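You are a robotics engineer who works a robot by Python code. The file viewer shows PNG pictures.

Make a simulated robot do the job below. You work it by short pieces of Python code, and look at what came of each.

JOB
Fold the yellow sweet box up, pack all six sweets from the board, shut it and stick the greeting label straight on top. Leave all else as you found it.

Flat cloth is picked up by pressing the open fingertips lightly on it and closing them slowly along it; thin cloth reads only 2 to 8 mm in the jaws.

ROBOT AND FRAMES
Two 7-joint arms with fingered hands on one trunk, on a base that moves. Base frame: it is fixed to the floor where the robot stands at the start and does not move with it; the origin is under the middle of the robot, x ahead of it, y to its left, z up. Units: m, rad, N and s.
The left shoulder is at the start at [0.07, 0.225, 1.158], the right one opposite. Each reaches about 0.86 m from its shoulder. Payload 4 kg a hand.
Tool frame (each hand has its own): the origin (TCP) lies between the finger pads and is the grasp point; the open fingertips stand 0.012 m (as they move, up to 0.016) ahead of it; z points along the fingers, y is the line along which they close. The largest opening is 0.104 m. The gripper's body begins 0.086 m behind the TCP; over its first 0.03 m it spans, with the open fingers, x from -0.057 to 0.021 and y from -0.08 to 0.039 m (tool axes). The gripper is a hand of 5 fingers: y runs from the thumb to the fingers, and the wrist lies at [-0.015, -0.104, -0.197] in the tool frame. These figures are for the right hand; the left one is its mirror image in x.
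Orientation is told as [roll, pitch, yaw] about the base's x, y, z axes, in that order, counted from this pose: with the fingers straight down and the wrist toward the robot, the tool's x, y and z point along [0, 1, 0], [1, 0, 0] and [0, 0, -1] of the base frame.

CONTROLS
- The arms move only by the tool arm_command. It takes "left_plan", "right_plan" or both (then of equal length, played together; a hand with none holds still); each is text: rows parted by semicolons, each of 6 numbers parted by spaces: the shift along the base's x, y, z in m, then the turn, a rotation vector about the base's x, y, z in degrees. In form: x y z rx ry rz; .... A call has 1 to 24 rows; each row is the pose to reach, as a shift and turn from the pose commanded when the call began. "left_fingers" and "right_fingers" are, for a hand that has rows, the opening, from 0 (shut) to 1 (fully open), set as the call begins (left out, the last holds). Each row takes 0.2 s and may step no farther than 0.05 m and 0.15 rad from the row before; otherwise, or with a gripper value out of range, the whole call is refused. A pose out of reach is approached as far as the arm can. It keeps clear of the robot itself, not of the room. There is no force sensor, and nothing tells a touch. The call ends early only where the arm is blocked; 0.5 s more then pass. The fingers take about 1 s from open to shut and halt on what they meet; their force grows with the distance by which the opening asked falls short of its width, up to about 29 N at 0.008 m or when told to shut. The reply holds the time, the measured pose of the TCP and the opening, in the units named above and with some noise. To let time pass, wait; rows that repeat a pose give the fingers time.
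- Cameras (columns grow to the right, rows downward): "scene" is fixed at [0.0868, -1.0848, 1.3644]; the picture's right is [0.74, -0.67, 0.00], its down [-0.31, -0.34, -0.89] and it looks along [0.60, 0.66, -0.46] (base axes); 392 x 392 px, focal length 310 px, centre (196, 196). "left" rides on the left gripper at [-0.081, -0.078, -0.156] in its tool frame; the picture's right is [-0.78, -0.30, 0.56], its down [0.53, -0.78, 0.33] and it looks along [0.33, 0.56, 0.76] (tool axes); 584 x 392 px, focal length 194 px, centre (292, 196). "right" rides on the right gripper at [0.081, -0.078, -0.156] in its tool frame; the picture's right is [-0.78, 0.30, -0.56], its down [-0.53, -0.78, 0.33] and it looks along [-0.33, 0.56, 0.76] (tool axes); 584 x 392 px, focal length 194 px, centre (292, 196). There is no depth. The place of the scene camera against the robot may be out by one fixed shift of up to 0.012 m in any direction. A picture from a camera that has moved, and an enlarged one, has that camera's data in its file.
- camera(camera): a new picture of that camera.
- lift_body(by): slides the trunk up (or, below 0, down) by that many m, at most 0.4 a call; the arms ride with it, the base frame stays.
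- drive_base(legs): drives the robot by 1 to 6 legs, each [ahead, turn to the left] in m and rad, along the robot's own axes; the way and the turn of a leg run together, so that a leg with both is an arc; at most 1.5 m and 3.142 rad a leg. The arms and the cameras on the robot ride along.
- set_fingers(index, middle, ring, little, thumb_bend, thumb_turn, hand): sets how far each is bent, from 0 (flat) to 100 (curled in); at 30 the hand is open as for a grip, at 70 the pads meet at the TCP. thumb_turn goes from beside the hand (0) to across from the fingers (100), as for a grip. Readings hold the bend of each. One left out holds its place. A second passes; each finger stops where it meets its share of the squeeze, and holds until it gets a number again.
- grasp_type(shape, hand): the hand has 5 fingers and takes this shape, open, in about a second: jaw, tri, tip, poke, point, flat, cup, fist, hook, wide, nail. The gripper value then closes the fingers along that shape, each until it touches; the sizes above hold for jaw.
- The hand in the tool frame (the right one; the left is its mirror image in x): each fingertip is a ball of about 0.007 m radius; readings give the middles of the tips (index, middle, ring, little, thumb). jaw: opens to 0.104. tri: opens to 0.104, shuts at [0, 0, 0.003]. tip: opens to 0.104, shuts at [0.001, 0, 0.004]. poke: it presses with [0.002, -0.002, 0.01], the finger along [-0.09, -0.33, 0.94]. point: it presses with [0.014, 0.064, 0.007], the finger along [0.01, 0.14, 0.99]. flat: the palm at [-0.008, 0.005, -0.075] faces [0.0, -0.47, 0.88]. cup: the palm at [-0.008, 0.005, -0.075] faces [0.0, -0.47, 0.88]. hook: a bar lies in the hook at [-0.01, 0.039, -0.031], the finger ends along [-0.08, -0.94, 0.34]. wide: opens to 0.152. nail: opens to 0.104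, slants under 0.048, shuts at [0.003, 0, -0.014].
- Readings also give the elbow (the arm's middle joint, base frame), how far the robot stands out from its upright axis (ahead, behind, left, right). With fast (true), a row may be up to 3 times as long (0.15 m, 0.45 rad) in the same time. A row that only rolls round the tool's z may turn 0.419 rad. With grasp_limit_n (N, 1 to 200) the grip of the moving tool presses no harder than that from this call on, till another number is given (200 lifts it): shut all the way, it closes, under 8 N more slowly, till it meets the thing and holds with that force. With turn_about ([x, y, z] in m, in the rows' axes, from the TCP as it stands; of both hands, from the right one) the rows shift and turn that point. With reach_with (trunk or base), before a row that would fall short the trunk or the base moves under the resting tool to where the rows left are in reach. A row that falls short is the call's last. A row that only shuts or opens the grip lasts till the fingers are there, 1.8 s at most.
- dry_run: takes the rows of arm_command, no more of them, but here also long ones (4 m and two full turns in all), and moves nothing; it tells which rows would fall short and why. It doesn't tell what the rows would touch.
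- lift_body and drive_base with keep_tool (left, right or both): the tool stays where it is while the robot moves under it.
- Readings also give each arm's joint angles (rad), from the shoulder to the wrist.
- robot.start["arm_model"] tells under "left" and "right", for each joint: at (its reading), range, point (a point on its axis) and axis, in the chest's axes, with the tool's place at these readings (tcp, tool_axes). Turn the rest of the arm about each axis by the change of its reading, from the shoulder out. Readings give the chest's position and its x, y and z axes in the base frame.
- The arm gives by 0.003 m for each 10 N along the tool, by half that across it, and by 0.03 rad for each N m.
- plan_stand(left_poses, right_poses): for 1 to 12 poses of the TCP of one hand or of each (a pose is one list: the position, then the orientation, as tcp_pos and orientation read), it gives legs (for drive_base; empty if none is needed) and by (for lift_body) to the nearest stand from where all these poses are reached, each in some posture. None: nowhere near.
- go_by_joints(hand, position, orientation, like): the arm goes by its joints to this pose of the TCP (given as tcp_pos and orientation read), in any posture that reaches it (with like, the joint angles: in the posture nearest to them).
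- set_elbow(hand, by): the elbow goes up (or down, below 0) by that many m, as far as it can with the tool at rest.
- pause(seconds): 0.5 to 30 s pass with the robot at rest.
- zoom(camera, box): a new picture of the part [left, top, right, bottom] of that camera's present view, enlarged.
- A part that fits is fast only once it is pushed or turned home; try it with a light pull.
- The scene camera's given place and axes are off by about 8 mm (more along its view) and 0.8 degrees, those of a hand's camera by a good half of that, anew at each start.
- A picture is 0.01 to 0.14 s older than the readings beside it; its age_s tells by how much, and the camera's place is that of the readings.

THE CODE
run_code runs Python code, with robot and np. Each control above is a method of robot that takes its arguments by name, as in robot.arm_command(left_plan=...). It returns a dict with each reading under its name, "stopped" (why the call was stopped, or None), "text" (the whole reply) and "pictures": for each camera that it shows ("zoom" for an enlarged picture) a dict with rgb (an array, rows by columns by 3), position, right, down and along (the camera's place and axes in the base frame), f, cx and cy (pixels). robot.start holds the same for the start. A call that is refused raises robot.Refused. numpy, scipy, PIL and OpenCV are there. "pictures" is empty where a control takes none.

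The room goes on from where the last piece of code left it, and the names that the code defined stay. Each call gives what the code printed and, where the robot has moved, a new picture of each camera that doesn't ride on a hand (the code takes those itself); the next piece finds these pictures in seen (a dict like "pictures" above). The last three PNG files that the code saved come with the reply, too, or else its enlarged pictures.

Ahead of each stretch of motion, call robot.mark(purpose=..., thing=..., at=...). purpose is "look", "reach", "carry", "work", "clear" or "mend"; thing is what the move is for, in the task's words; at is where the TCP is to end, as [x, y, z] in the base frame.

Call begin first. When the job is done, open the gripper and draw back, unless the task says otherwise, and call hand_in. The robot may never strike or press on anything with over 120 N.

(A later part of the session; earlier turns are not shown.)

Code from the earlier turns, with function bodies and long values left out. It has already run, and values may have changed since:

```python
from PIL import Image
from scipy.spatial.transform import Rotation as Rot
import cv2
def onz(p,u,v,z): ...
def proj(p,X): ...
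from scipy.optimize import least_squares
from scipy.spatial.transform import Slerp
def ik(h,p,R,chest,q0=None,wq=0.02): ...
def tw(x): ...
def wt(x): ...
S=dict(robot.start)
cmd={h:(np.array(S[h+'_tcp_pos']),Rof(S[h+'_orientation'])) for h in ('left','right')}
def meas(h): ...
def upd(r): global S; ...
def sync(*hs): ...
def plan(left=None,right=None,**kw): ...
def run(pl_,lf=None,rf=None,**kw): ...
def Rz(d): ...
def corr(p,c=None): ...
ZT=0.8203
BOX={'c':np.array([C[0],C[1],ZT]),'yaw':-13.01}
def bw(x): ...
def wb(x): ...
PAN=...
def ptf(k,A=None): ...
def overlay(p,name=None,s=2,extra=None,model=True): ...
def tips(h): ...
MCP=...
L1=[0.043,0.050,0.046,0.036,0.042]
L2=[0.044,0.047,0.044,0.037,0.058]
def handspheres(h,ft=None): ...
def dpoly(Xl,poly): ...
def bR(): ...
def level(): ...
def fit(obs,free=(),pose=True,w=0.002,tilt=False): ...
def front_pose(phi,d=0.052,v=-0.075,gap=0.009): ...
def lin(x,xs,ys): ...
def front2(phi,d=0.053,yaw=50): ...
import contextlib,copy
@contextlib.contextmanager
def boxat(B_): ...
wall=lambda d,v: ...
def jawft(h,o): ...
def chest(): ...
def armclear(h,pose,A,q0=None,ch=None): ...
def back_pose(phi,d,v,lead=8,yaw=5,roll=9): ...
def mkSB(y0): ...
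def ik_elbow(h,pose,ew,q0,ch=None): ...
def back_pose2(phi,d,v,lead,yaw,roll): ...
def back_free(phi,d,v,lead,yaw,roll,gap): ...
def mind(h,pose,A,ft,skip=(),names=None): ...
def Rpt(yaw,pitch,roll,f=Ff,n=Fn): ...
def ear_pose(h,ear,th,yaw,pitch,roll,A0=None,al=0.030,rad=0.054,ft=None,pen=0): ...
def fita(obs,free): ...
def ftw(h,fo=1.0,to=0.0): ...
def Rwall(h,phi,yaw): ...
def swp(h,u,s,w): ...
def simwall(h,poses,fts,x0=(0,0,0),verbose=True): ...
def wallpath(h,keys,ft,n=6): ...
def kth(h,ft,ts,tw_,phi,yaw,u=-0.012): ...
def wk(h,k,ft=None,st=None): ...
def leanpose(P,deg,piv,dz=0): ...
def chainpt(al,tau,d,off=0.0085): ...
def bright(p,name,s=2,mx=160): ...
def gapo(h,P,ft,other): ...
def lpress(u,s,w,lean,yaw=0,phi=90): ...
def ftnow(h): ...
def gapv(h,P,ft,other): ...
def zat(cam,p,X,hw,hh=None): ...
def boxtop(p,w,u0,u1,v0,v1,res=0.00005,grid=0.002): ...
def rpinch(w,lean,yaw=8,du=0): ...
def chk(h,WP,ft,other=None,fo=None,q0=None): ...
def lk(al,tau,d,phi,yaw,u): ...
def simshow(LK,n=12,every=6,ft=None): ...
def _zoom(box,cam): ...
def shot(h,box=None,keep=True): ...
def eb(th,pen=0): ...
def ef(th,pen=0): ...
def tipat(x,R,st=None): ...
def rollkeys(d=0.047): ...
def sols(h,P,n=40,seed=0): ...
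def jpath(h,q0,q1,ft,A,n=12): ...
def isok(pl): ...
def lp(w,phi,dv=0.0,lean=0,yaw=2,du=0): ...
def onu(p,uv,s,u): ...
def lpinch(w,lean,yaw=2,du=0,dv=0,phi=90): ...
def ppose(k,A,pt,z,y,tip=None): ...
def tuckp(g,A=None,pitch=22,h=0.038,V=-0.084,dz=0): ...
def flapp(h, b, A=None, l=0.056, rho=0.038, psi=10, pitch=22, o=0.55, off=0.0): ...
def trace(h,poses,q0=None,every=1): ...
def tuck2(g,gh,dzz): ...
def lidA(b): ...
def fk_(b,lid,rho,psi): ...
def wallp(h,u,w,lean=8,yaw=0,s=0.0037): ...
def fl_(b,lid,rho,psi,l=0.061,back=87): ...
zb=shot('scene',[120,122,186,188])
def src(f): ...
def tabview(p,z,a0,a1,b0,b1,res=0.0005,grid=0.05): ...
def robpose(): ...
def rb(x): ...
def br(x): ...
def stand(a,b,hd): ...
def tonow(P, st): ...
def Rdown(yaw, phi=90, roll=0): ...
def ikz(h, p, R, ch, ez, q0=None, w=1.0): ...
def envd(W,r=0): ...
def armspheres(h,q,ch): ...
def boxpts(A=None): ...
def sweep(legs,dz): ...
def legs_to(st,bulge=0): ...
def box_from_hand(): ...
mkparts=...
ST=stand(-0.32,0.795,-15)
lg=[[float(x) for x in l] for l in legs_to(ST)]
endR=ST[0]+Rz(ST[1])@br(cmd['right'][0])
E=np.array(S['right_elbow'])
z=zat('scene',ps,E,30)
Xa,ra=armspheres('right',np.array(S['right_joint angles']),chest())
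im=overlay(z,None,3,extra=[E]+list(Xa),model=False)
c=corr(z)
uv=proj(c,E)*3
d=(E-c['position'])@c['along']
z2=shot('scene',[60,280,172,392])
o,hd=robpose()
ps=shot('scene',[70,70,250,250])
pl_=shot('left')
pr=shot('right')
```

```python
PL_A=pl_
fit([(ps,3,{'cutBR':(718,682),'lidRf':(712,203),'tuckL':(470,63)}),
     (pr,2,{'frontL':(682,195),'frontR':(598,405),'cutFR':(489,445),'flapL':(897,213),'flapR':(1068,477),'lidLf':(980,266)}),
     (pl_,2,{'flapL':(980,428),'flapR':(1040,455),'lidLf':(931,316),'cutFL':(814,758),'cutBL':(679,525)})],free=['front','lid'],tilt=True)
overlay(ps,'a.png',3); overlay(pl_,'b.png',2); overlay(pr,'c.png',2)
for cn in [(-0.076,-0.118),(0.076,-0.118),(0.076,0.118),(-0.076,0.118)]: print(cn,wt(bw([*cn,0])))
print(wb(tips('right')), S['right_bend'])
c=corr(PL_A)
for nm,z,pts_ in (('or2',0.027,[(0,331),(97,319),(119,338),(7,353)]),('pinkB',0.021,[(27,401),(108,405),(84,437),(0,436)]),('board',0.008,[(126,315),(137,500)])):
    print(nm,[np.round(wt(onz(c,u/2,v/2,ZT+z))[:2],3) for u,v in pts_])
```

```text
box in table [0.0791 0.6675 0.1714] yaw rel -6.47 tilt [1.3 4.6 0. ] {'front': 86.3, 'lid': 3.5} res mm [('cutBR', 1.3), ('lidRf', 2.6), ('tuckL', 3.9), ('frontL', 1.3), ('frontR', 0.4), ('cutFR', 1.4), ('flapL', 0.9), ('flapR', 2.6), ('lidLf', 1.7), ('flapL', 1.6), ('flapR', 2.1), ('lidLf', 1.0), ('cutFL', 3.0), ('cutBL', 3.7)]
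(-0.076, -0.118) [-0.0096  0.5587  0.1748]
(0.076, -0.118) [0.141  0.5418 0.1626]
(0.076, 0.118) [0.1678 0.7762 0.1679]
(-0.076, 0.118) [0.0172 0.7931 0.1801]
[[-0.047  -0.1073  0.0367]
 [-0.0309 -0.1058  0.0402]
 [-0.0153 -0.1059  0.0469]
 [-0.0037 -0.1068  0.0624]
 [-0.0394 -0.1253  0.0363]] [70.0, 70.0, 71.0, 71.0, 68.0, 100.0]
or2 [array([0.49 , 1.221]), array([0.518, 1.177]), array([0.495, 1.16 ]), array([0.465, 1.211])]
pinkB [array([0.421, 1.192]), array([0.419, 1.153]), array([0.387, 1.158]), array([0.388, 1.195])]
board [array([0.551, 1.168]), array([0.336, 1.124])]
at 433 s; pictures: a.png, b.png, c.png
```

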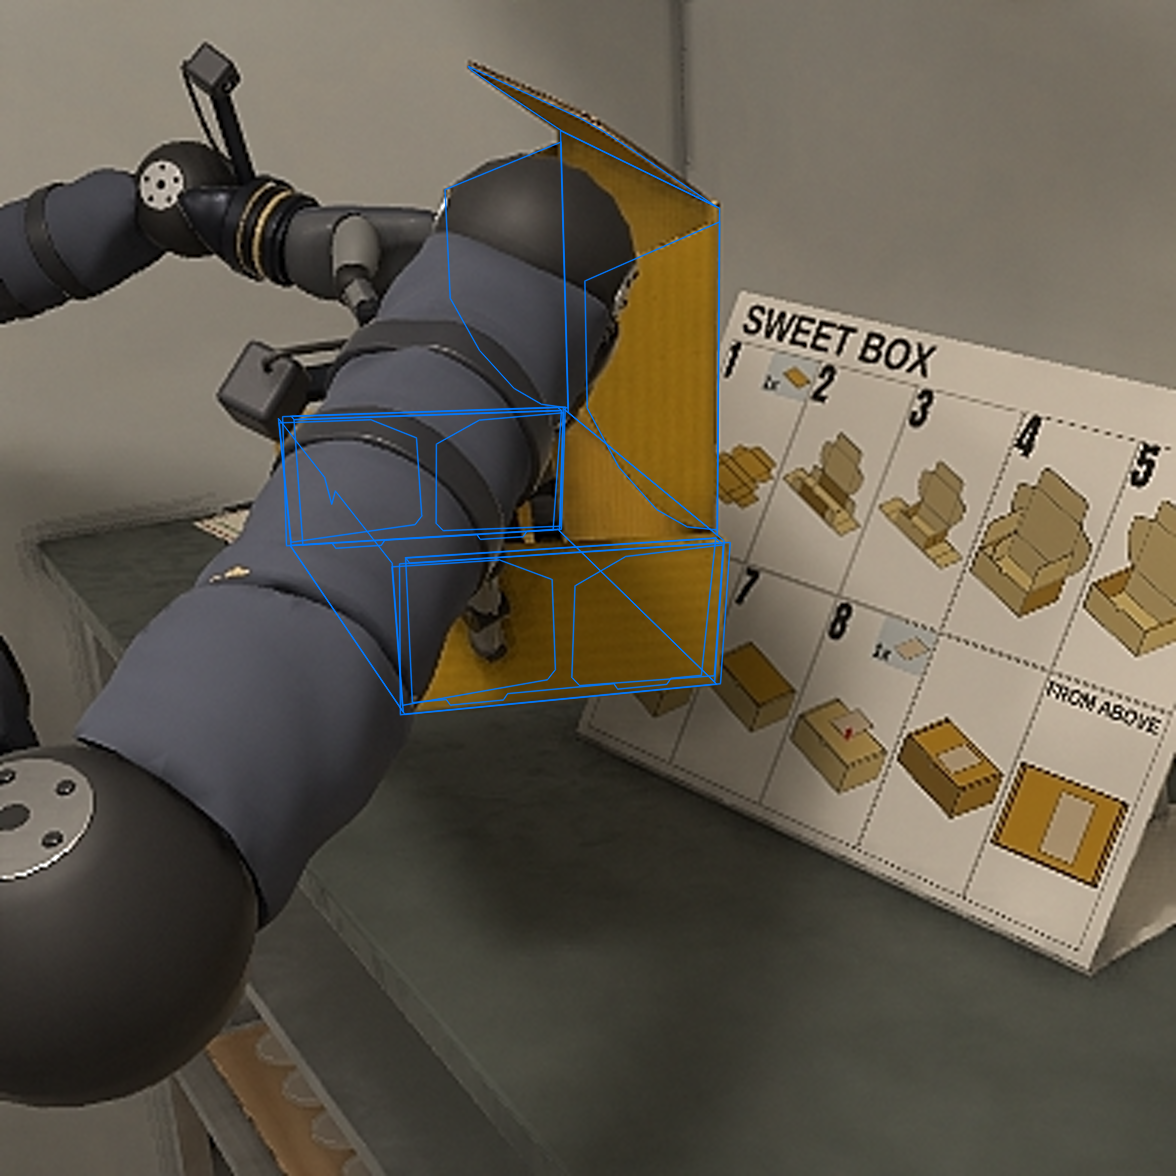

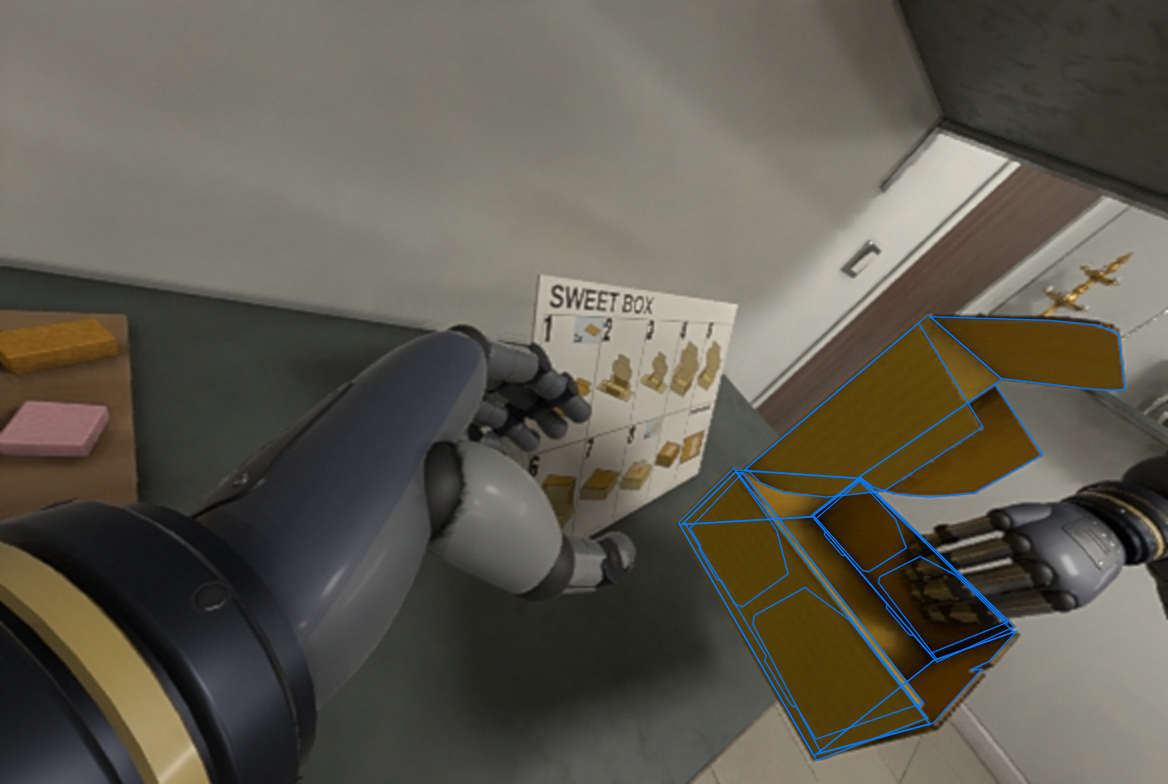

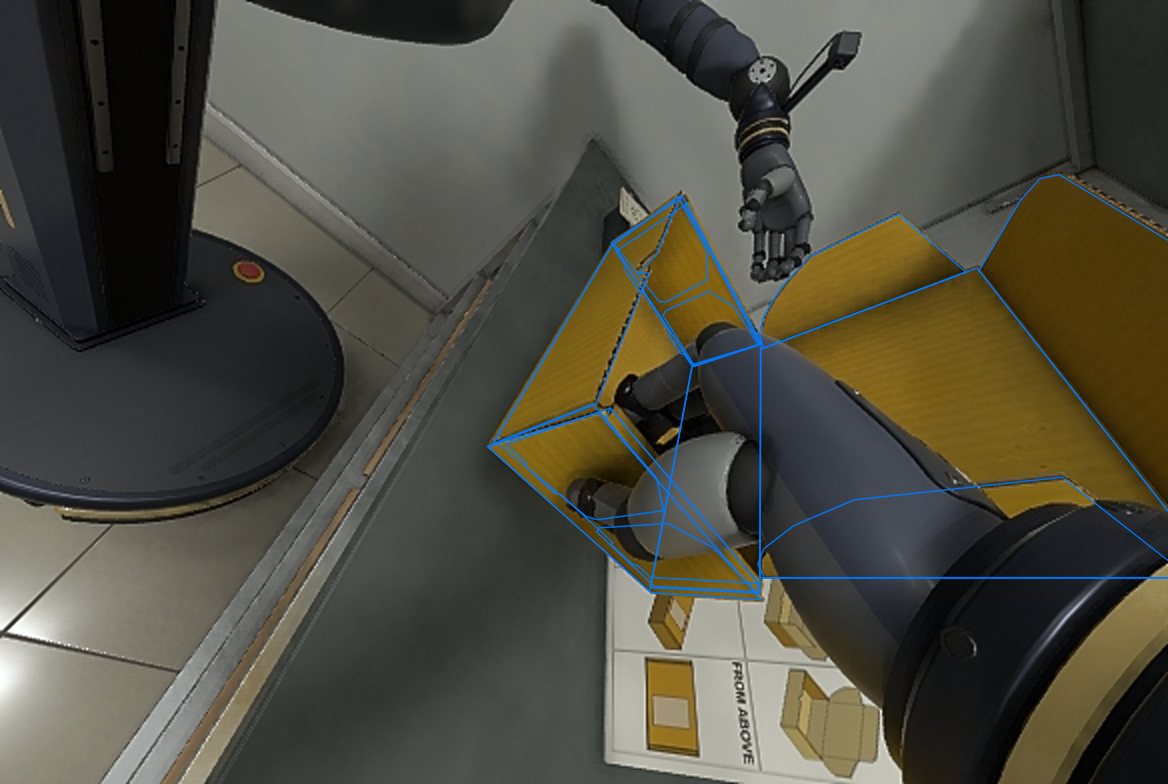

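```python
def hand_for_box(c,yaw):
    p,R=meas('right'); Rd=Rz(yaw)@bR().T
    return (c+Rd@(p-BOX['c']),Rd@R)
BT=dict(c=tw([0.10,0.635,0]),yaw=-2-9.95,tilt=np.zeros(3))
PD=hand_for_box(BT['c']+[0,0,-0.001],BT['yaw']); PD1=hand_for_box(BT['c']+[0,0,0.025],BT['yaw'])
def envchk(h,poses,ft=None,thr=0.04,q0=None,A=None,box=True):
    q=np.array(S[h+'_joint angles'] if q0 is None else q0); best={}
    for i,P in enumerate(poses):
        q,e,ea,pts=ik(h,P[0],P[1],chest(),q); N,X,r=handspheres(h,ft); Xa,ra=armspheres(h,q,chest()); ra=ra-0.008
        for nm,W,rr in (('hand',P[0]+X@P[1].T,r),('arm',Xa,ra)):
            d=envd(W,rr)
            if box:
                Xb=wb(W)
                for k in PAN:
                    R,t=ptf(k,A); d[k]=(dpoly((Xb-t)@R,PAN[k][3])-rr).min()
            for k,v in d.items():
                if v<best.get((nm,k),(1,))[0]: best[(nm,k)]=(v,i)
        if e>0.002: print('ik short',i,round(e,3))
    print(h,'end q',np.round(q,2),'elbow',np.round(wt(pts[3]),2),{'%s-%s'%k:(round(v[0]*1000),v[1]) for k,v in best.items() if v[0]<thr})
    return q
HL=(tw([0.30,1.27,0.13]),Rdown(-5))
WM=(tw([0.22,1.08,0.22]),Slerp([0,1],Rot.from_matrix([cmd['left'][1],HL[1]]))(0.5).as_matrix())
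pl=plan(left=[WM,HL],right=[PD1+(0.02,),PD+(0.008,)])
print(isok(pl),len(pl['left']))
envchk('left',pl['left'],box=False,thr=0.08); envchk('right',pl['right'],box=False,thr=0.08)
trace('left',pl['left'],every=3)
with boxat(BT): print(envd(bw(boxpts())))
# what the left camera would see at the hover
def fakecam(h,P):
    pos=np.array([-0.081,-0.078,-0.156]); ax=np.array([[-0.78,-0.30,0.56],[0.53,-0.78,0.33],[0.33,0.56,0.76]])
    if h=='right': pos=pos*[-1,1,1]; ax=np.array([[-0.78,0.30,-0.56],[-0.53,-0.78,0.33],[-0.33,0.56,0.76]])
    return dict(position=P[0]+P[1]@pos,right=P[1]@ax[0],down=P[1]@ax[1],along=P[1]@ax[2],f=194.1,cx=292,cy=196,cam=h)
SW0=dict(pinkA=(0.318,1.30),brownA=(0.322,1.223),or1=(0.41,1.25),pinkB=(0.404,1.174),brownB=(0.452,1.312),or2=(0.49,1.19))
im=overlay(PL_A,None,2,model=False)
for j,(H,col) in enumerate(((HL,(255,0,0)),((tw([0.30,1.29,0.13]),Rdown(25)),(0,255,0)),((tw([0.37,1.17,0.13]),Rdown(0)),(0,255,255)))):
    c=fakecam('left',H)
    for k,ab in SW0.items():
        uv=proj(c,tw([*ab,0.02]))*2; cv2.circle(im,tuple(np.round(uv).astype(int)),6,col,-1); cv2.putText(im,k,tuple(np.round(uv+8).astype(int)),0,0.5,col,1)
Image.fromarray(im).save('a.png')
```

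```text
(True, 'every row is in reach') 12
left end q [-0.75  1.36  0.83  1.6   1.38 -1.    0.06] elbow [-0.11  1.32  0.31] {'hand-disp': (65, 10), 'arm-wall': (54, 10)}
right end q [ 0.68  1.05 -0.91  1.99  1.76 -1.11 -1.35] elbow [-0.25  0.26  0.23] {'hand-table': (28, 11)}
0 [-0.59  1.03  0.73  2.32  1.74 -0.71  0.77] 0.0 0.0 elbow [0.47 0.42 1.04]
3 [-0.64  1.11  0.93  2.14  1.71 -1.02  0.59] 0.0 0.0 elbow [0.48 0.42 1.06]
6 [-0.68  1.2   0.97  1.94  1.59 -1.14  0.36] 0.0 0.0 elbow [0.49 0.43 1.09]
9 [-0.73  1.3   0.9   1.72  1.45 -1.08  0.14] 0.0 0.0 elbow [0.51 0.43 1.11]
11 [-0.75  1.36  0.83  1.6   1.38 -1.    0.06] 0.0 0.0 elbow [0.53 0.43 1.13]
{'card': np.float64(0.0411383042942143), 'disp': np.float64(0.33413158170849455), 'wall': np.float64(0.6683503308419325), 'table': np.float64(0.0)}
at 433 s; pictures: scene, a.png
```

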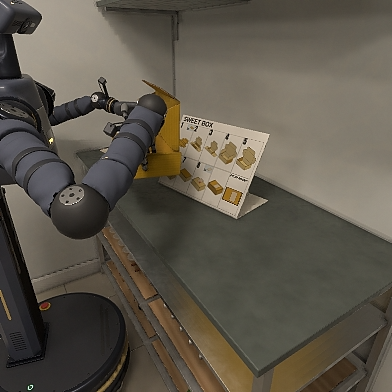

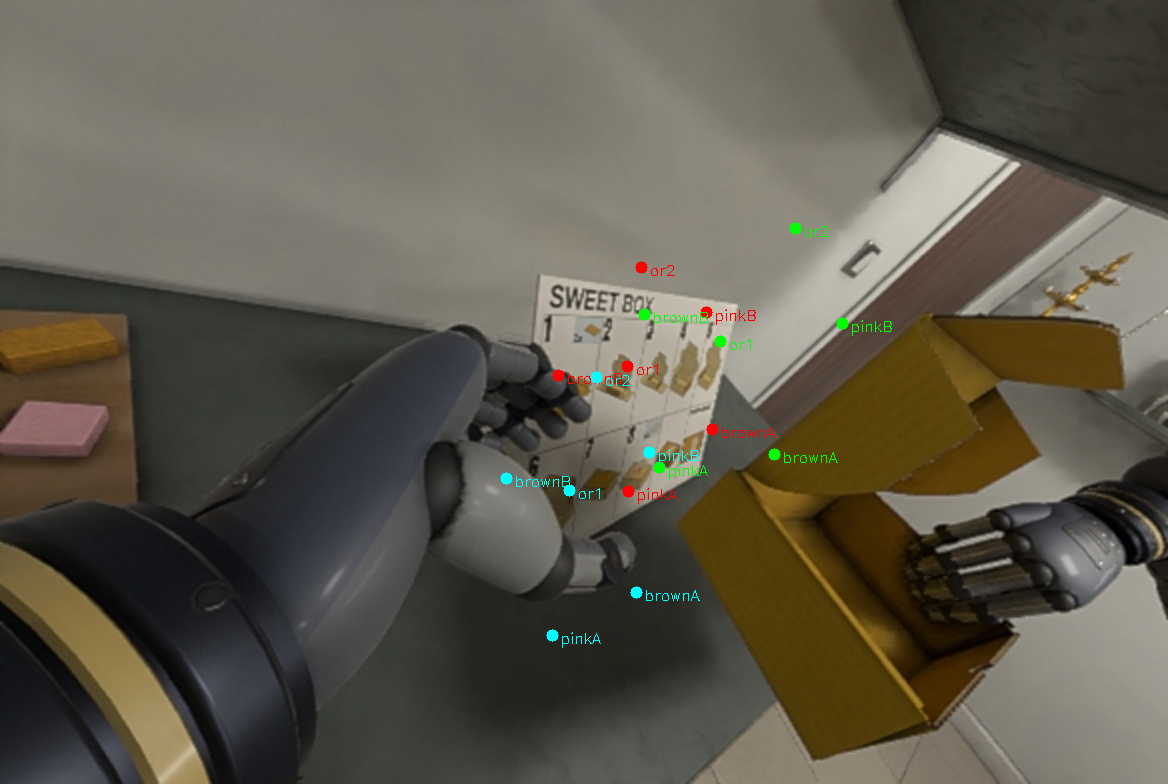

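```python
HL=(tw([0.385,1.168,0.115]),Rdown(-2))
WM=(tw([0.27,1.07,0.20]),Slerp([0,1],Rot.from_matrix([cmd['left'][1],HL[1]]))(0.5).as_matrix())
pl=plan(left=[WM,HL],right=[PD1+(0.02,),PD+(0.008,)])
ok,t=isok(pl); print(ok,t,len(pl['left']))
envchk('left',pl['left'],ft=jawft('left',0.6),box=False,thr=0.08)
if ok:
    robot.mark(purpose='reach',thing='pink sweet',at=[float(x) for x in HL[0]])
    upd(robot.grasp_type(shape='tri',hand='left')); print(S['left_fingertips'],S['left_bend']); FT_TRI1=np.array(S['left_fingertips'])
    robot.mark(purpose='carry',thing='yellow sweet box',at=[float(x) for x in PD[0]])
    run(pl,lf=0.56)
    print(S['left_fingertips'],S['left_bend'],wt(S['left_elbow']))
    BOX.update(copy.deepcopy(BT))
    ps=shot('scene',[70,110,220,260]); pl_=shot('left'); pr=shot('right'); PL_B=pl_
    overlay(ps,'a.png',3); overlay(pl_,'b.png',2,model=False); overlay(pr,'c.png',2)
```

```text
True every row is in reach 12
left end q [-0.89  1.86  0.56  1.51  1.45 -0.64  0.54] elbow [-0.    1.27  0.41] {'arm-wall': (57, 6)}
[[-0.0088, 0.0573, 0.0033], [0.0091, 0.058, 0.0033], [0.0254, -0.007, -0.0529], [0.0371, -0.0091, -0.0567], [-0.0006, -0.0592, 0.002]] [31.0, 31.0, 93.0, 93.0, 33.0, 98.0]
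left T [0.3831 1.1681 0.1156] err mm [-1.9  0.1  0.6] deg 0.23 w 0.0575 q [-0.83  1.89  0.48  1.51  1.49 -0.62  0.53]
right T [0.0547 0.5219 0.04  ] err mm [ 0.3 -1.1  0.6] deg 0.35 w 0.0011 q [ 0.68  1.04 -0.91  1.98  1.76 -1.12 -1.34]
[[-0.0089, 0.0359, 0.0034], [0.0088, 0.0369, 0.0038], [0.025, -0.0079, -0.057], [0.0352, -0.0077, -0.0621], [-0.0001, -0.0356, 0.0032]] [48.0, 48.0, 95.0, 96.0, 48.0, 100.0] [0.     1.2703 0.4203]
at 438 s; pictures: scene, a.png, b.png, c.png
```

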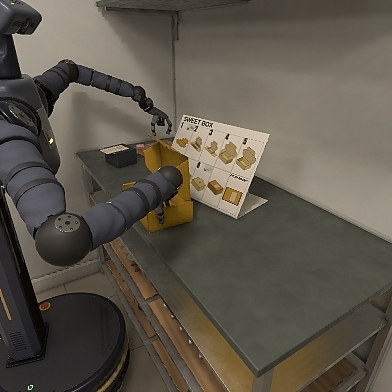

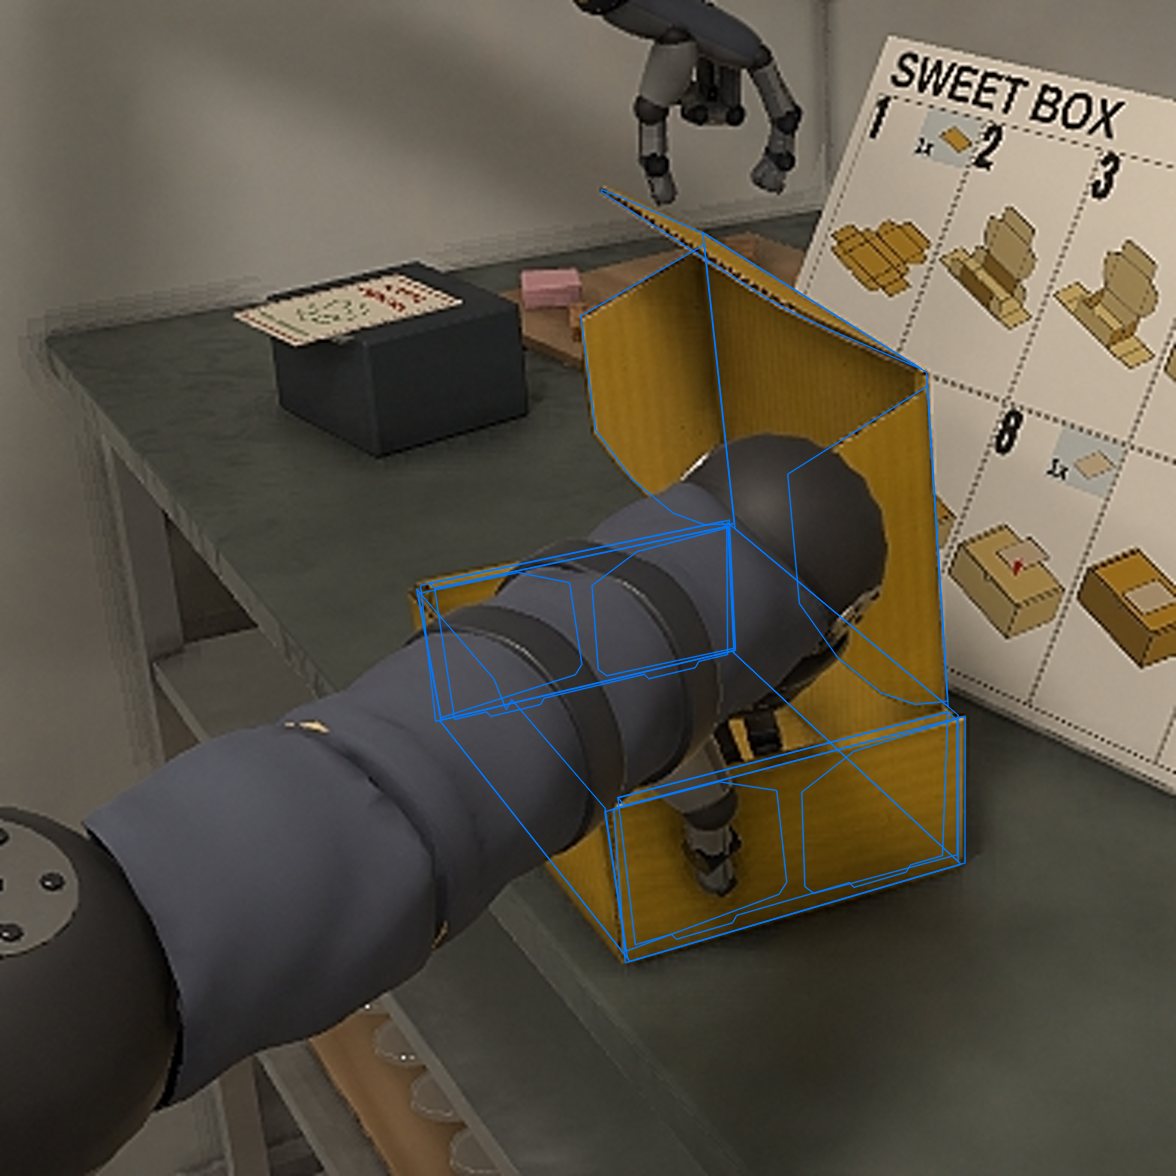

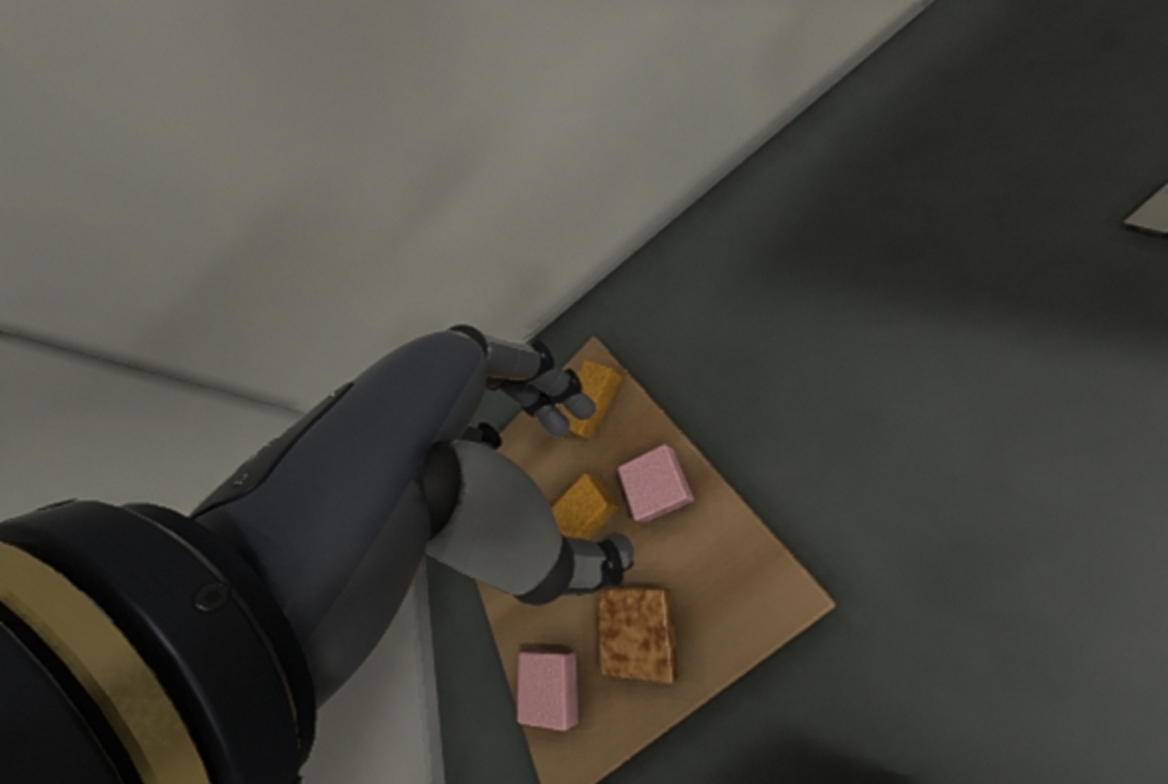

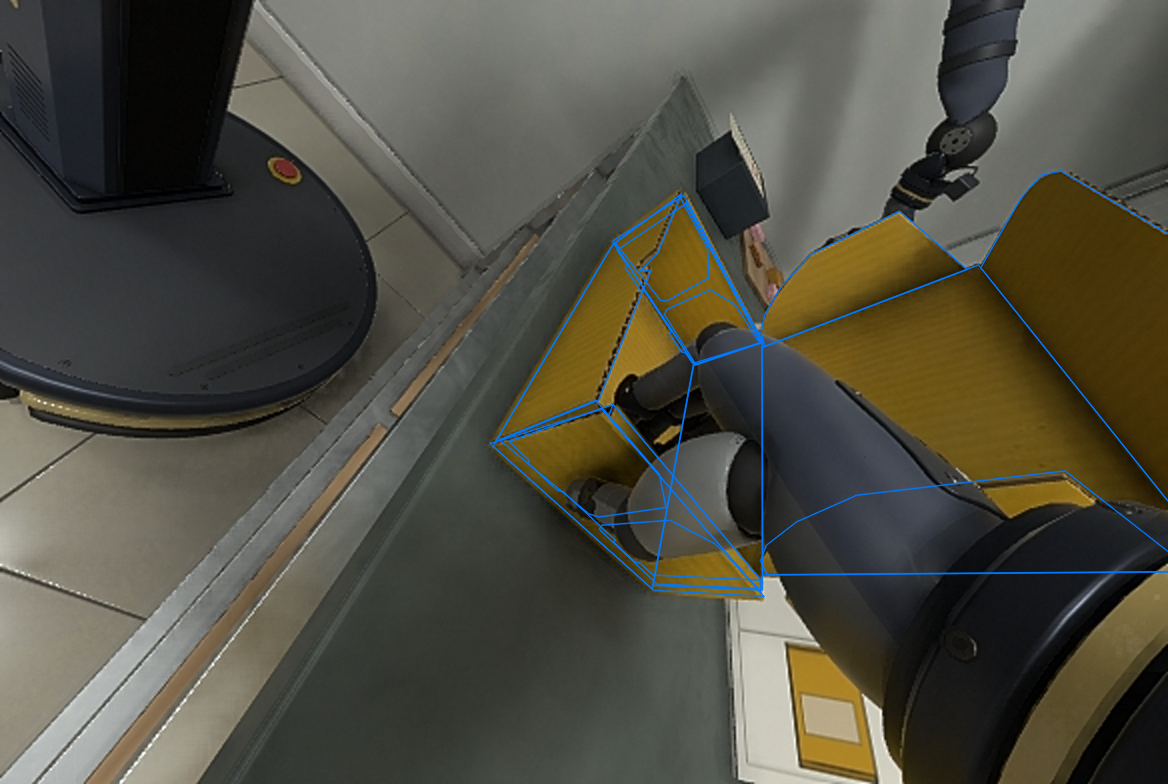

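```python
Z1=shot('left',[245,165,395,265]); Z2=shot('left',[235,270,400,380])
bright(Z1,'a.png',2,190); bright(Z2,'b.png',2,190)
print(Z1['f'],Z2['f'],np.asarray(Z1['rgb']).shape)
Image.fromarray(tabview(PL_B,0.025,0.25,0.6,1.08,1.42,res=0.0004)).save('c.png')
```

```text
755.7 687.0 (392, 584, 3)
at 438 s; pictures: a.png, b.png, c.png
```

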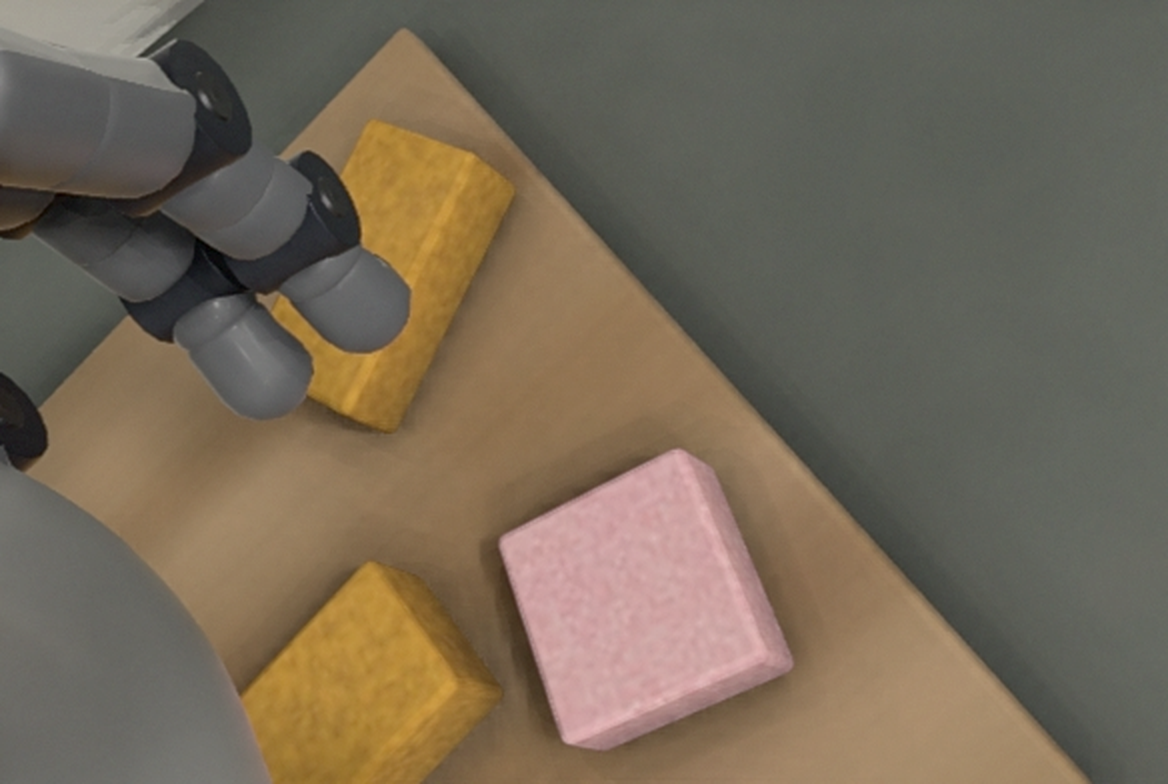

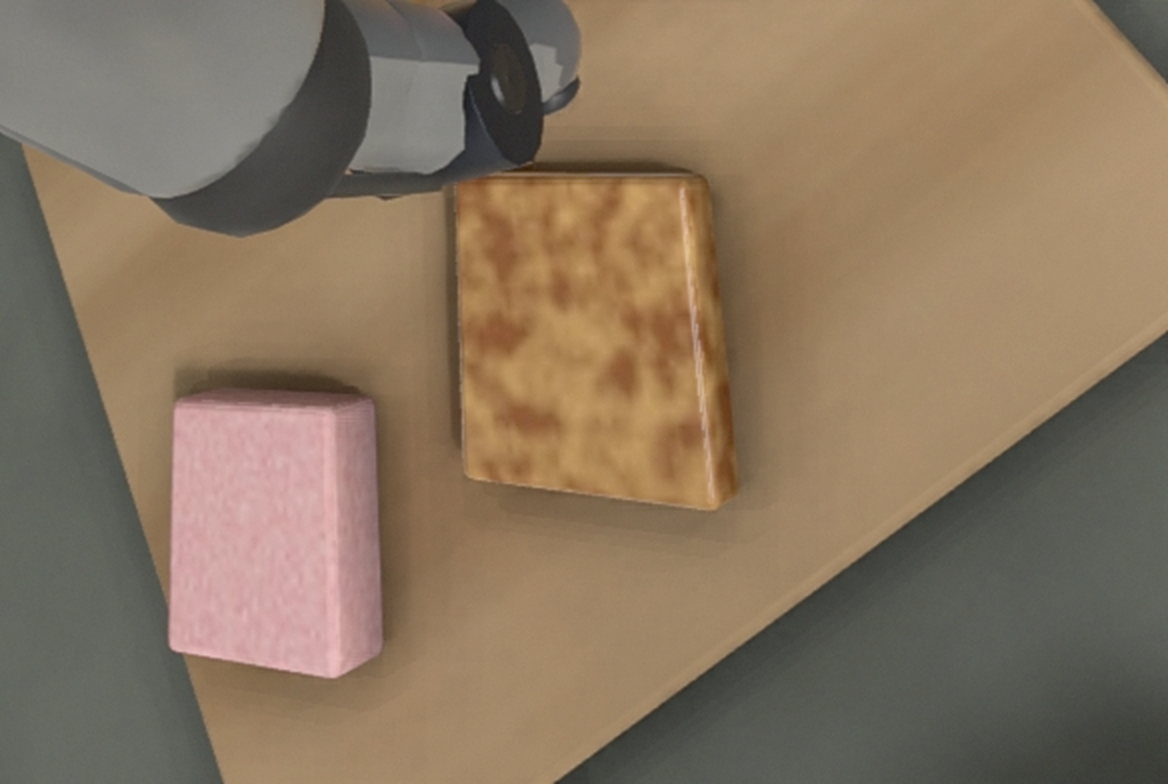

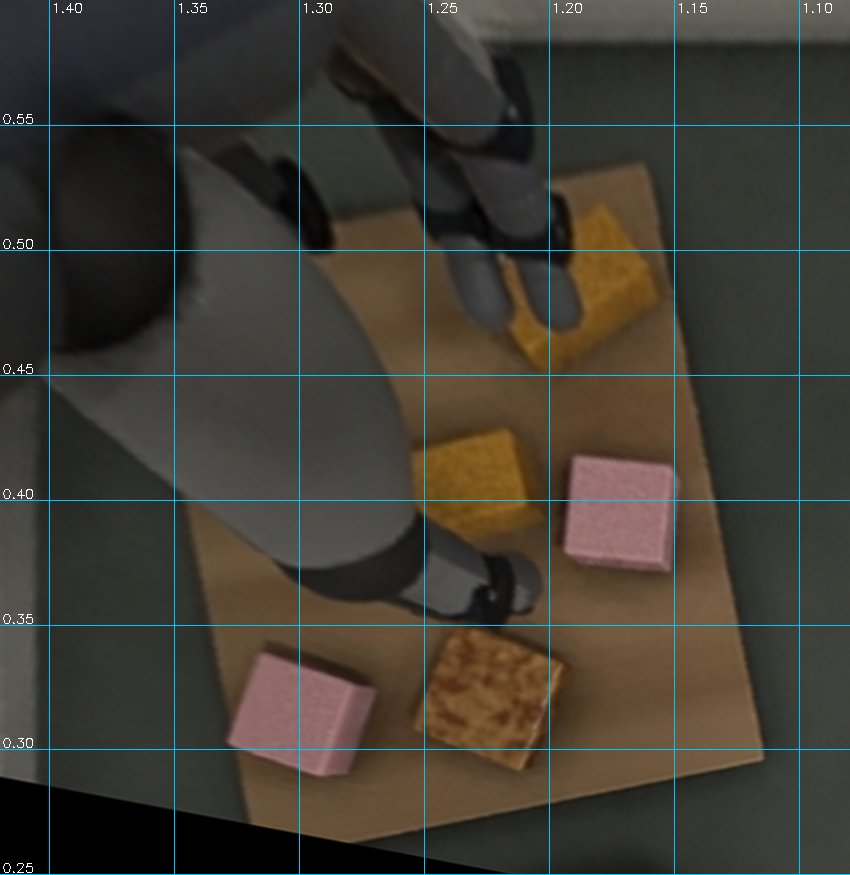

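```python
OBS={'pinkB':[(Z1,2,{'BRt':(678,450),'FRt':(772,650),'FLt':(565,741),'BLt':(500,543),'BRb':(710,466),'FRb':(793,667),'FLb':(605,749)}),
              (PL_A,2,{'BLt':(27,401),'BRt':(108,405),'FRt':(84,437),'FRb':(86,457),'BRb':(108,424)}),(zb,3,{'BLt':(828,463),'FLt':(708,478),'FRt':(753,521),'BRt':(879,502)})],
     'or2':[(Z1,2,{'BRt':(374,122),'FRt':(472,153),'FLt':(352,415),'FRb':(514,190),'FLb':(391,433)}),(PL_A,2,{'BRt':(97,319),'FRt':(119,338),'FLt':(7,353),'FRb':(119,353),'FLb':(14,373)})],
     'or1':[(Z1,2,{'BRt':(372,562),'FRt':(460,680),'BRb':(415,577),'FRb':(501,692)}),(zb,3,{'FLt':(616,404),'BLt':(694,383),'BRt':(818,426),'FRt':(742,448)})],
     'brownA':[(Z2,2,{'BLt':(457,183),'BRt':(686,177),'FRt':(714,509),'FLt':(466,476),'BRb':(707,177),'FRb':(738,493)}),(zb,3,{'FLt':(404,475),'BLt':(563,468),'BRt':(572,514),'FRt':(409,528)})],
     'pinkA':[(Z2,2,{'BLt':(175,402),'BRt':(331,407),'FRt':(333,677),'FLt':(169,648),'BRb':(373,398),'FRb':(382,650),'BLb':(222,391)}),(zb,3,{'FLt':(291,402),'BLt':(419,396),'BRt':(430,429),'FRt':(299,441)})],
     'brownB':[(zb,3,{'FLt':(686,331),'BLt':(829,329),'BRt':(821,369),'FRt':(673,367)})]}
TYP=dict(pinkA='p',pinkB='p',or1='o',or2='o',brownA='b',brownB='b')
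SZ=dict(p=np.array([.038,.038,.015]),o=np.array([.03,.056,.02]),b=np.array([.045,.045,.01]))
SW={k:np.array([*SW0[k],y]) for k,y in dict(pinkA=-18,brownA=-20,or1=15,pinkB=-4,brownB=-35,or2=33).items()}
ZB=0.01
def swc(k,n,sw=None,sz=None,z0=None):
    a,b,y=SW[k] if sw is None else sw; s=SZ[TYP[k]] if sz is None else sz; z0=ZB if z0 is None else z0
    l=np.array([(-1 if n[0]=='F' else 1)*s[0]/2,(1 if n[1]=='L' else -1)*s[1]/2,s[2] if n[2]=='t' else 0])
    return tw(np.array([a,b,z0])+Rz(y)@l)
ks=list(SW); 
def f(x):
    res=[]; sz={t:x[18+3*i:21+3*i] for i,t in enumerate('pob')}; z0=x[27]
    def add(p,s,uv,X):
        c=corr(p); X=X+(x[28:31] if p['cam']=='scene' else 0); d=(X-c['position'])@c['along']; w=0.5 if p is PL_A else 1
        res.extend((proj(c,X)-np.array(uv)/s)*d/c['f']*1000*w)
    for i,k in enumerate(ks):
        for p,s,d in OBS[k]:
            for n,uv in d.items(): add(p,s,uv,swc(k,n,x[3*i:3*i+3],sz[TYP[k]],z0))
    add(PL_B,2,(835,604),tw([x[31],x[32],z0])); add(zb,3,(567,657),tw([x[31],x[32],z0])); add(zb,3,(568,686),tw([x[31],x[32],0]))
    return np.r_[res,x[28:31]*300]
x0=np.r_[np.concatenate([SW[k] for k in ks]),SZ['p'],SZ['o'],SZ['b'],0.01,0,0,0,0.29,1.12]
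s=least_squares(f,x0,loss='soft_l1',x_scale=np.where(np.abs(x0)>3,100,1)); x=s.x
for i,k in enumerate(ks): SW[k]=x[3*i:3*i+3]; print(k,SW[k])
for i,t in enumerate('pob'): SZ[t]=x[18+3*i:21+3*i]
ZB=x[27]; print(SZ,ZB,x[28:],np.sqrt(np.mean(s.fun**2)),np.abs(s.fun).max())
def swdraw(im,p,s,keys=None):
    c=corr(p)
    for k in keys or SW:
        for lv in 'tb':
            X=np.array([swc(k,n+lv) for n in ('FL','FR','BR','BL')]); cv2.polylines(im,[np.round(proj(c,X)*s*8).astype(np.int32)],True,(0,120,255) if lv=='t' else (0,255,0),1,cv2.LINE_AA,3)
    return im
Image.fromarray(swdraw(overlay(Z1,None,2,model=False),Z1,2)).save('a.png'); Image.fromarray(swdraw(overlay(zb,None,3,model=False),zb,3)).save('b.png')
```

```text
pinkA [  0.3147   1.3047 -19.2291]
brownA [  0.3222   1.2274 -21.4141]
or1 [ 0.4052  1.2409 14.0562]
pinkB [ 0.3967  1.1732 -5.1502]
brownB [  0.4557   1.3198 -30.4778]
or2 [ 0.4872  1.1934 34.4747]
{'p': array([0.0387, 0.0387, 0.0144]), 'o': array([0.0299, 0.0593, 0.0175]), 'b': array([0.0469, 0.0464, 0.01  ])} 0.010069443786236948 [ 0.0009 -0.0016 -0.0018  0.2965  1.1159] 0.6119737417871862 3.143594370516068
at 438 s; pictures: a.png, b.png
```

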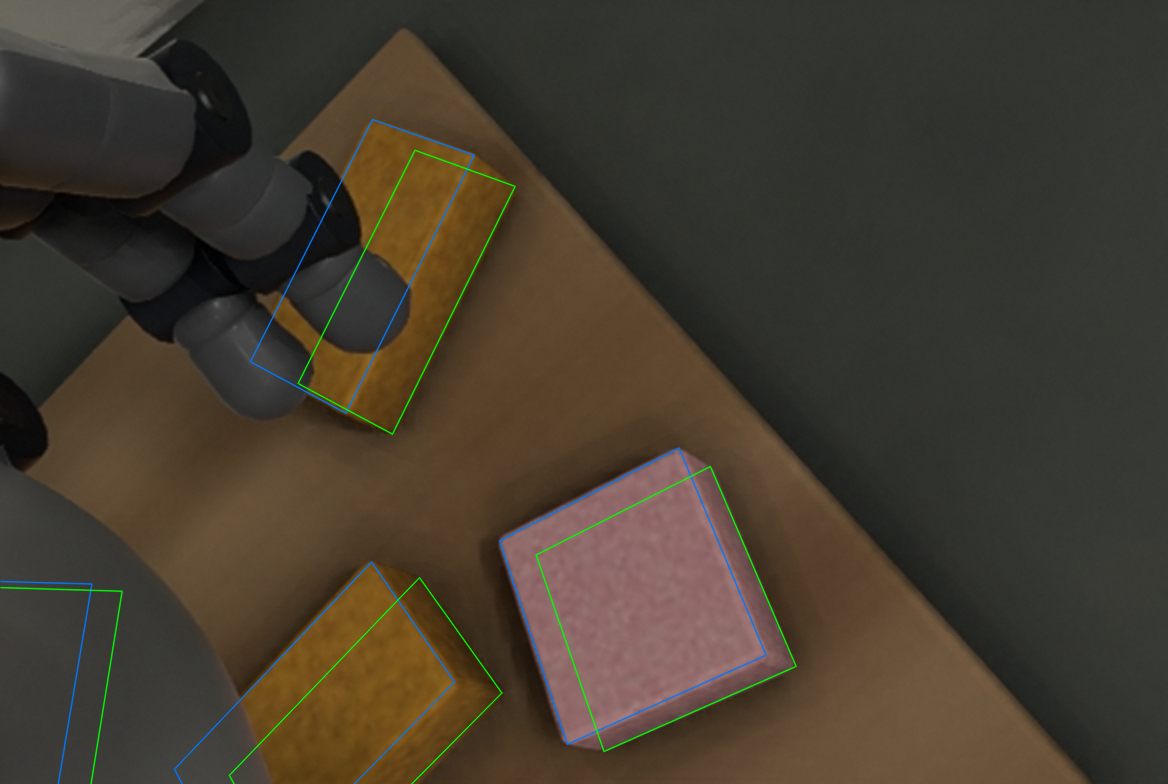

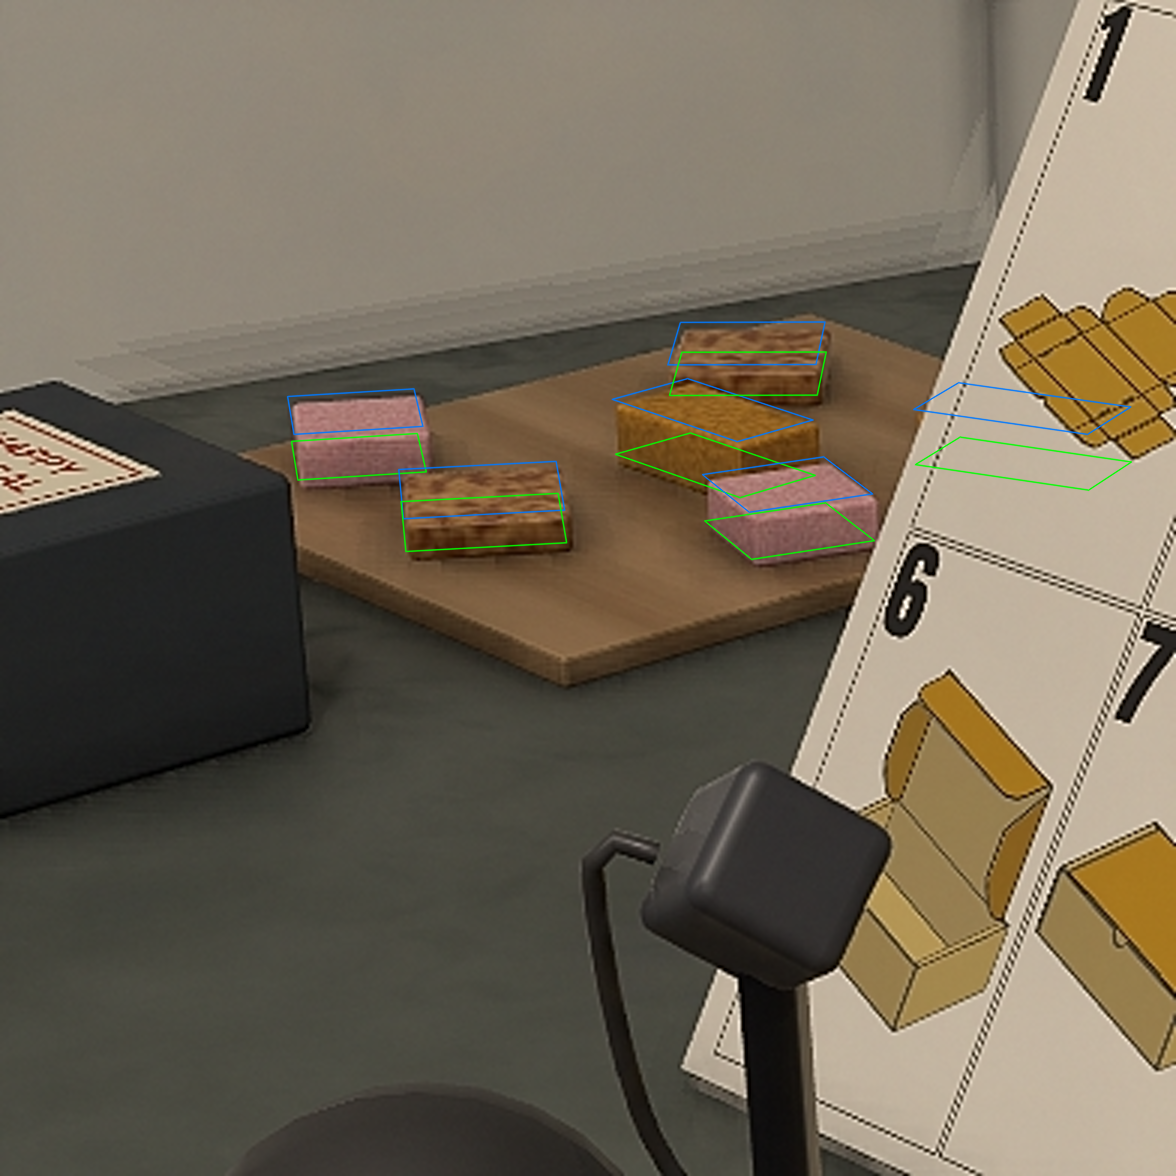

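```python
FT_TRI56=np.array(S['left_fingertips'])
def trift(w):
    f=FT_TRI56.copy(); f[0,1]=w/2+0.007; f[1,1]=w/2+0.008; f[4,1]=-w/2-0.007; return f
def mind(h,P,ft,A=None,skip=('base',)):
    N,X,r=handspheres(h,ft); Xb=wb(P[0]+X@P[1].T); best=(1,'')
    for k in PAN:
        if k in skip: continue
        R,t=ptf(k,A); d=dpoly((Xb-t)@R,PAN[k][3])-r; i=d.argmin()
        if d[i]<best[0]: best=(d[i],N[i]+'-'+k)
    return best
def slot(u,v,yaw,w=0.0135): return (bw([u,v,w]),Rdown(yaw+BOX['yaw']+9.95))
for yw in (0,-15,-30,-90):
    print('yaw',yw)
    for u in (0.045,0.035,0.025,0.0,-0.01,-0.02,-0.03):
        s=''
        for v in (-0.085,-0.07,-0.015,0.04,0.055):
            d,n=mind('left',slot(u,v,yw),trift(0.052)); s+=' %4.0f %-13s'%(d*1000,n)
        print('%6.3f'%u,s)
```

```text
yaw 0
 0.045   -10 mid1-lid       -10 mid1-lid       -10 mid1-lid       -10 mid1-lid       -10 mid1-lid     
 0.035    -9 ind1-back       -9 ind1-back       -9 ind1-back       -9 ind1-back       -9 ind1-back    
 0.025    -9 mid1-back       -9 mid1-back       -9 mid1-back       -9 mid1-back       -9 mid1-back    
 0.000     5 palm-flapR       9 mid1-back        9 mid1-back        9 mid1-back        6 lit1-inL     
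-0.010     8 ind1-inR        17 thumb1-front    17 thumb1-front    17 thumb1-front     6 lit1-inL     
-0.020     7 thumb1-front     7 thumb1-front     7 thumb1-front     7 thumb1-front     6 lit1-inL     
-0.030    -3 thumb1-front    -3 thumb1-front    -3 thumb1-front    -3 thumb1-front    -3 thumb1-front 
yaw -15
 0.045   -12 palm-lid       -12 palm-lid       -12 palm-lid       -12 palm-lid       -12 palm-lid     
 0.035    -9 ind1-back       -9 ind1-back       -9 ind1-back       -9 ind1-back       -9 ind1-back    
 0.025   -10 mid1-back      -10 mid1-back      -10 mid1-back      -10 mid1-back      -10 mid1-back    
 0.000    -3 ind1-inR         9 mid1-back        9 mid1-back        9 mid1-back        6 palm-flapL   
-0.010    -3 ind1-inR        12 ind1-inR        17 thumb1-front    17 thumb1-front    10 palm-flapL   
-0.020    -3 ind1-inR         7 thumb1-front     7 thumb1-front     7 thumb1-front     7 thumb1-front 
-0.030    -3 ind1-inR        -3 thumb1-front    -3 thumb1-front    -3 thumb1-front    -3 thumb1-front 
yaw -30
 0.045   -12 palm-lid       -12 palm-lid       -12 palm-lid       -12 palm-lid       -22 cuff-flapL   
 0.035   -10 ind1-flapR      -9 lit1-lid        -9 lit1-lid        -9 lit1-lid       -16 cuff-flapL   
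 0.025    -9 mid-back        -9 mid-back        -9 mid-back        -9 mid-back        -9 mid-back     
 0.000    -9 ind1-earBR       2 ind1-inR        12 mid1-back       12 mid1-back        7 palm-flapL   
-0.010    -9 ind1-earBR       2 ind1-inR        20 thumb1-front    20 thumb1-front    12 palm-flapL   
-0.020    -9 ind1-earBR       2 ind1-inR        10 thumb1-front    10 thumb1-front    10 thumb1-front 
-0.030    -9 ind1-earBR      -0 thumb1-front     0 thumb1-front    -0 thumb1-front    -0 thumb1-front 
yaw -90
 0.045   -34 cuff-lid       -34 cuff-lid       -34 cuff-lid       -33 cuff-flapL     -33 cuff-flapL   
 0.035   -24 cuff-lid       -24 cuff-lid       -24 cuff-lid       -34 cuff-flapL     -33 cuff-flapL   
 0.025   -18 cuff-tuck      -18 cuff-tuck      -21 cuff-flapL     -35 cuff-flapL     -34 cuff-flapL   
 0.000    -9 lit1-flapR      -9 ind-inR        -15 cuff-flapL     -36 cuff-flapL     -36 cuff-flapL   
-0.010    -9 ring1-inR       -9 ind-inR        -12 cuff-flapL     -35 cuff-flapL     -34 cuff-flapL   
-0.020    -9 ring1-inR       -9 ind-inR         -9 cuff-flapL     -26 cuff-flapL     -24 cuff-flapL   
-0.030    -9 ring1-inR       -9 ind-inR         -4 cuff-flapL     -16 cuff-flapL     -14 cuff-flapL
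at 438 s; pictures: none, as the robot has not moved
```

```python
P=meas('left'); z=zat('scene',ps,P[0]+[0,0,0.07],24)
N,X,r=handspheres('left'); W=P[0]+X@P[1].T; c=corr(z)
im=np.clip(255*(overlay(z,None,3,model=False)/170.)**0.75,0,255).astype(np.uint8); im0=im.copy()
for n,w,rr in zip(N,W,r):
    if n[:3] in ('ind','mid','thu','pal','cuf'):
        d=(w-c['position'])@c['along']; cv2.circle(im,tuple(np.round(proj(c,w)*3).astype(int)),int(rr/d*c['f']*3*1.02),(0,255,0) if n[:3]!='mid' else (255,0,0),1)
Image.fromarray(im).save('a.png'); Image.fromarray(im0).save('b.png')
print(MCP,L1,L2)
```

```text
[[ 0.008  0.024 -0.076]
 [-0.01   0.029 -0.078]
 [-0.027  0.027 -0.078]
 [-0.042  0.02  -0.076]
 [ 0.002 -0.028 -0.09 ]] [0.043, 0.05, 0.046, 0.036, 0.042] [0.044, 0.047, 0.044, 0.037, 0.058]
at 438 s; pictures: a.png, b.png
```

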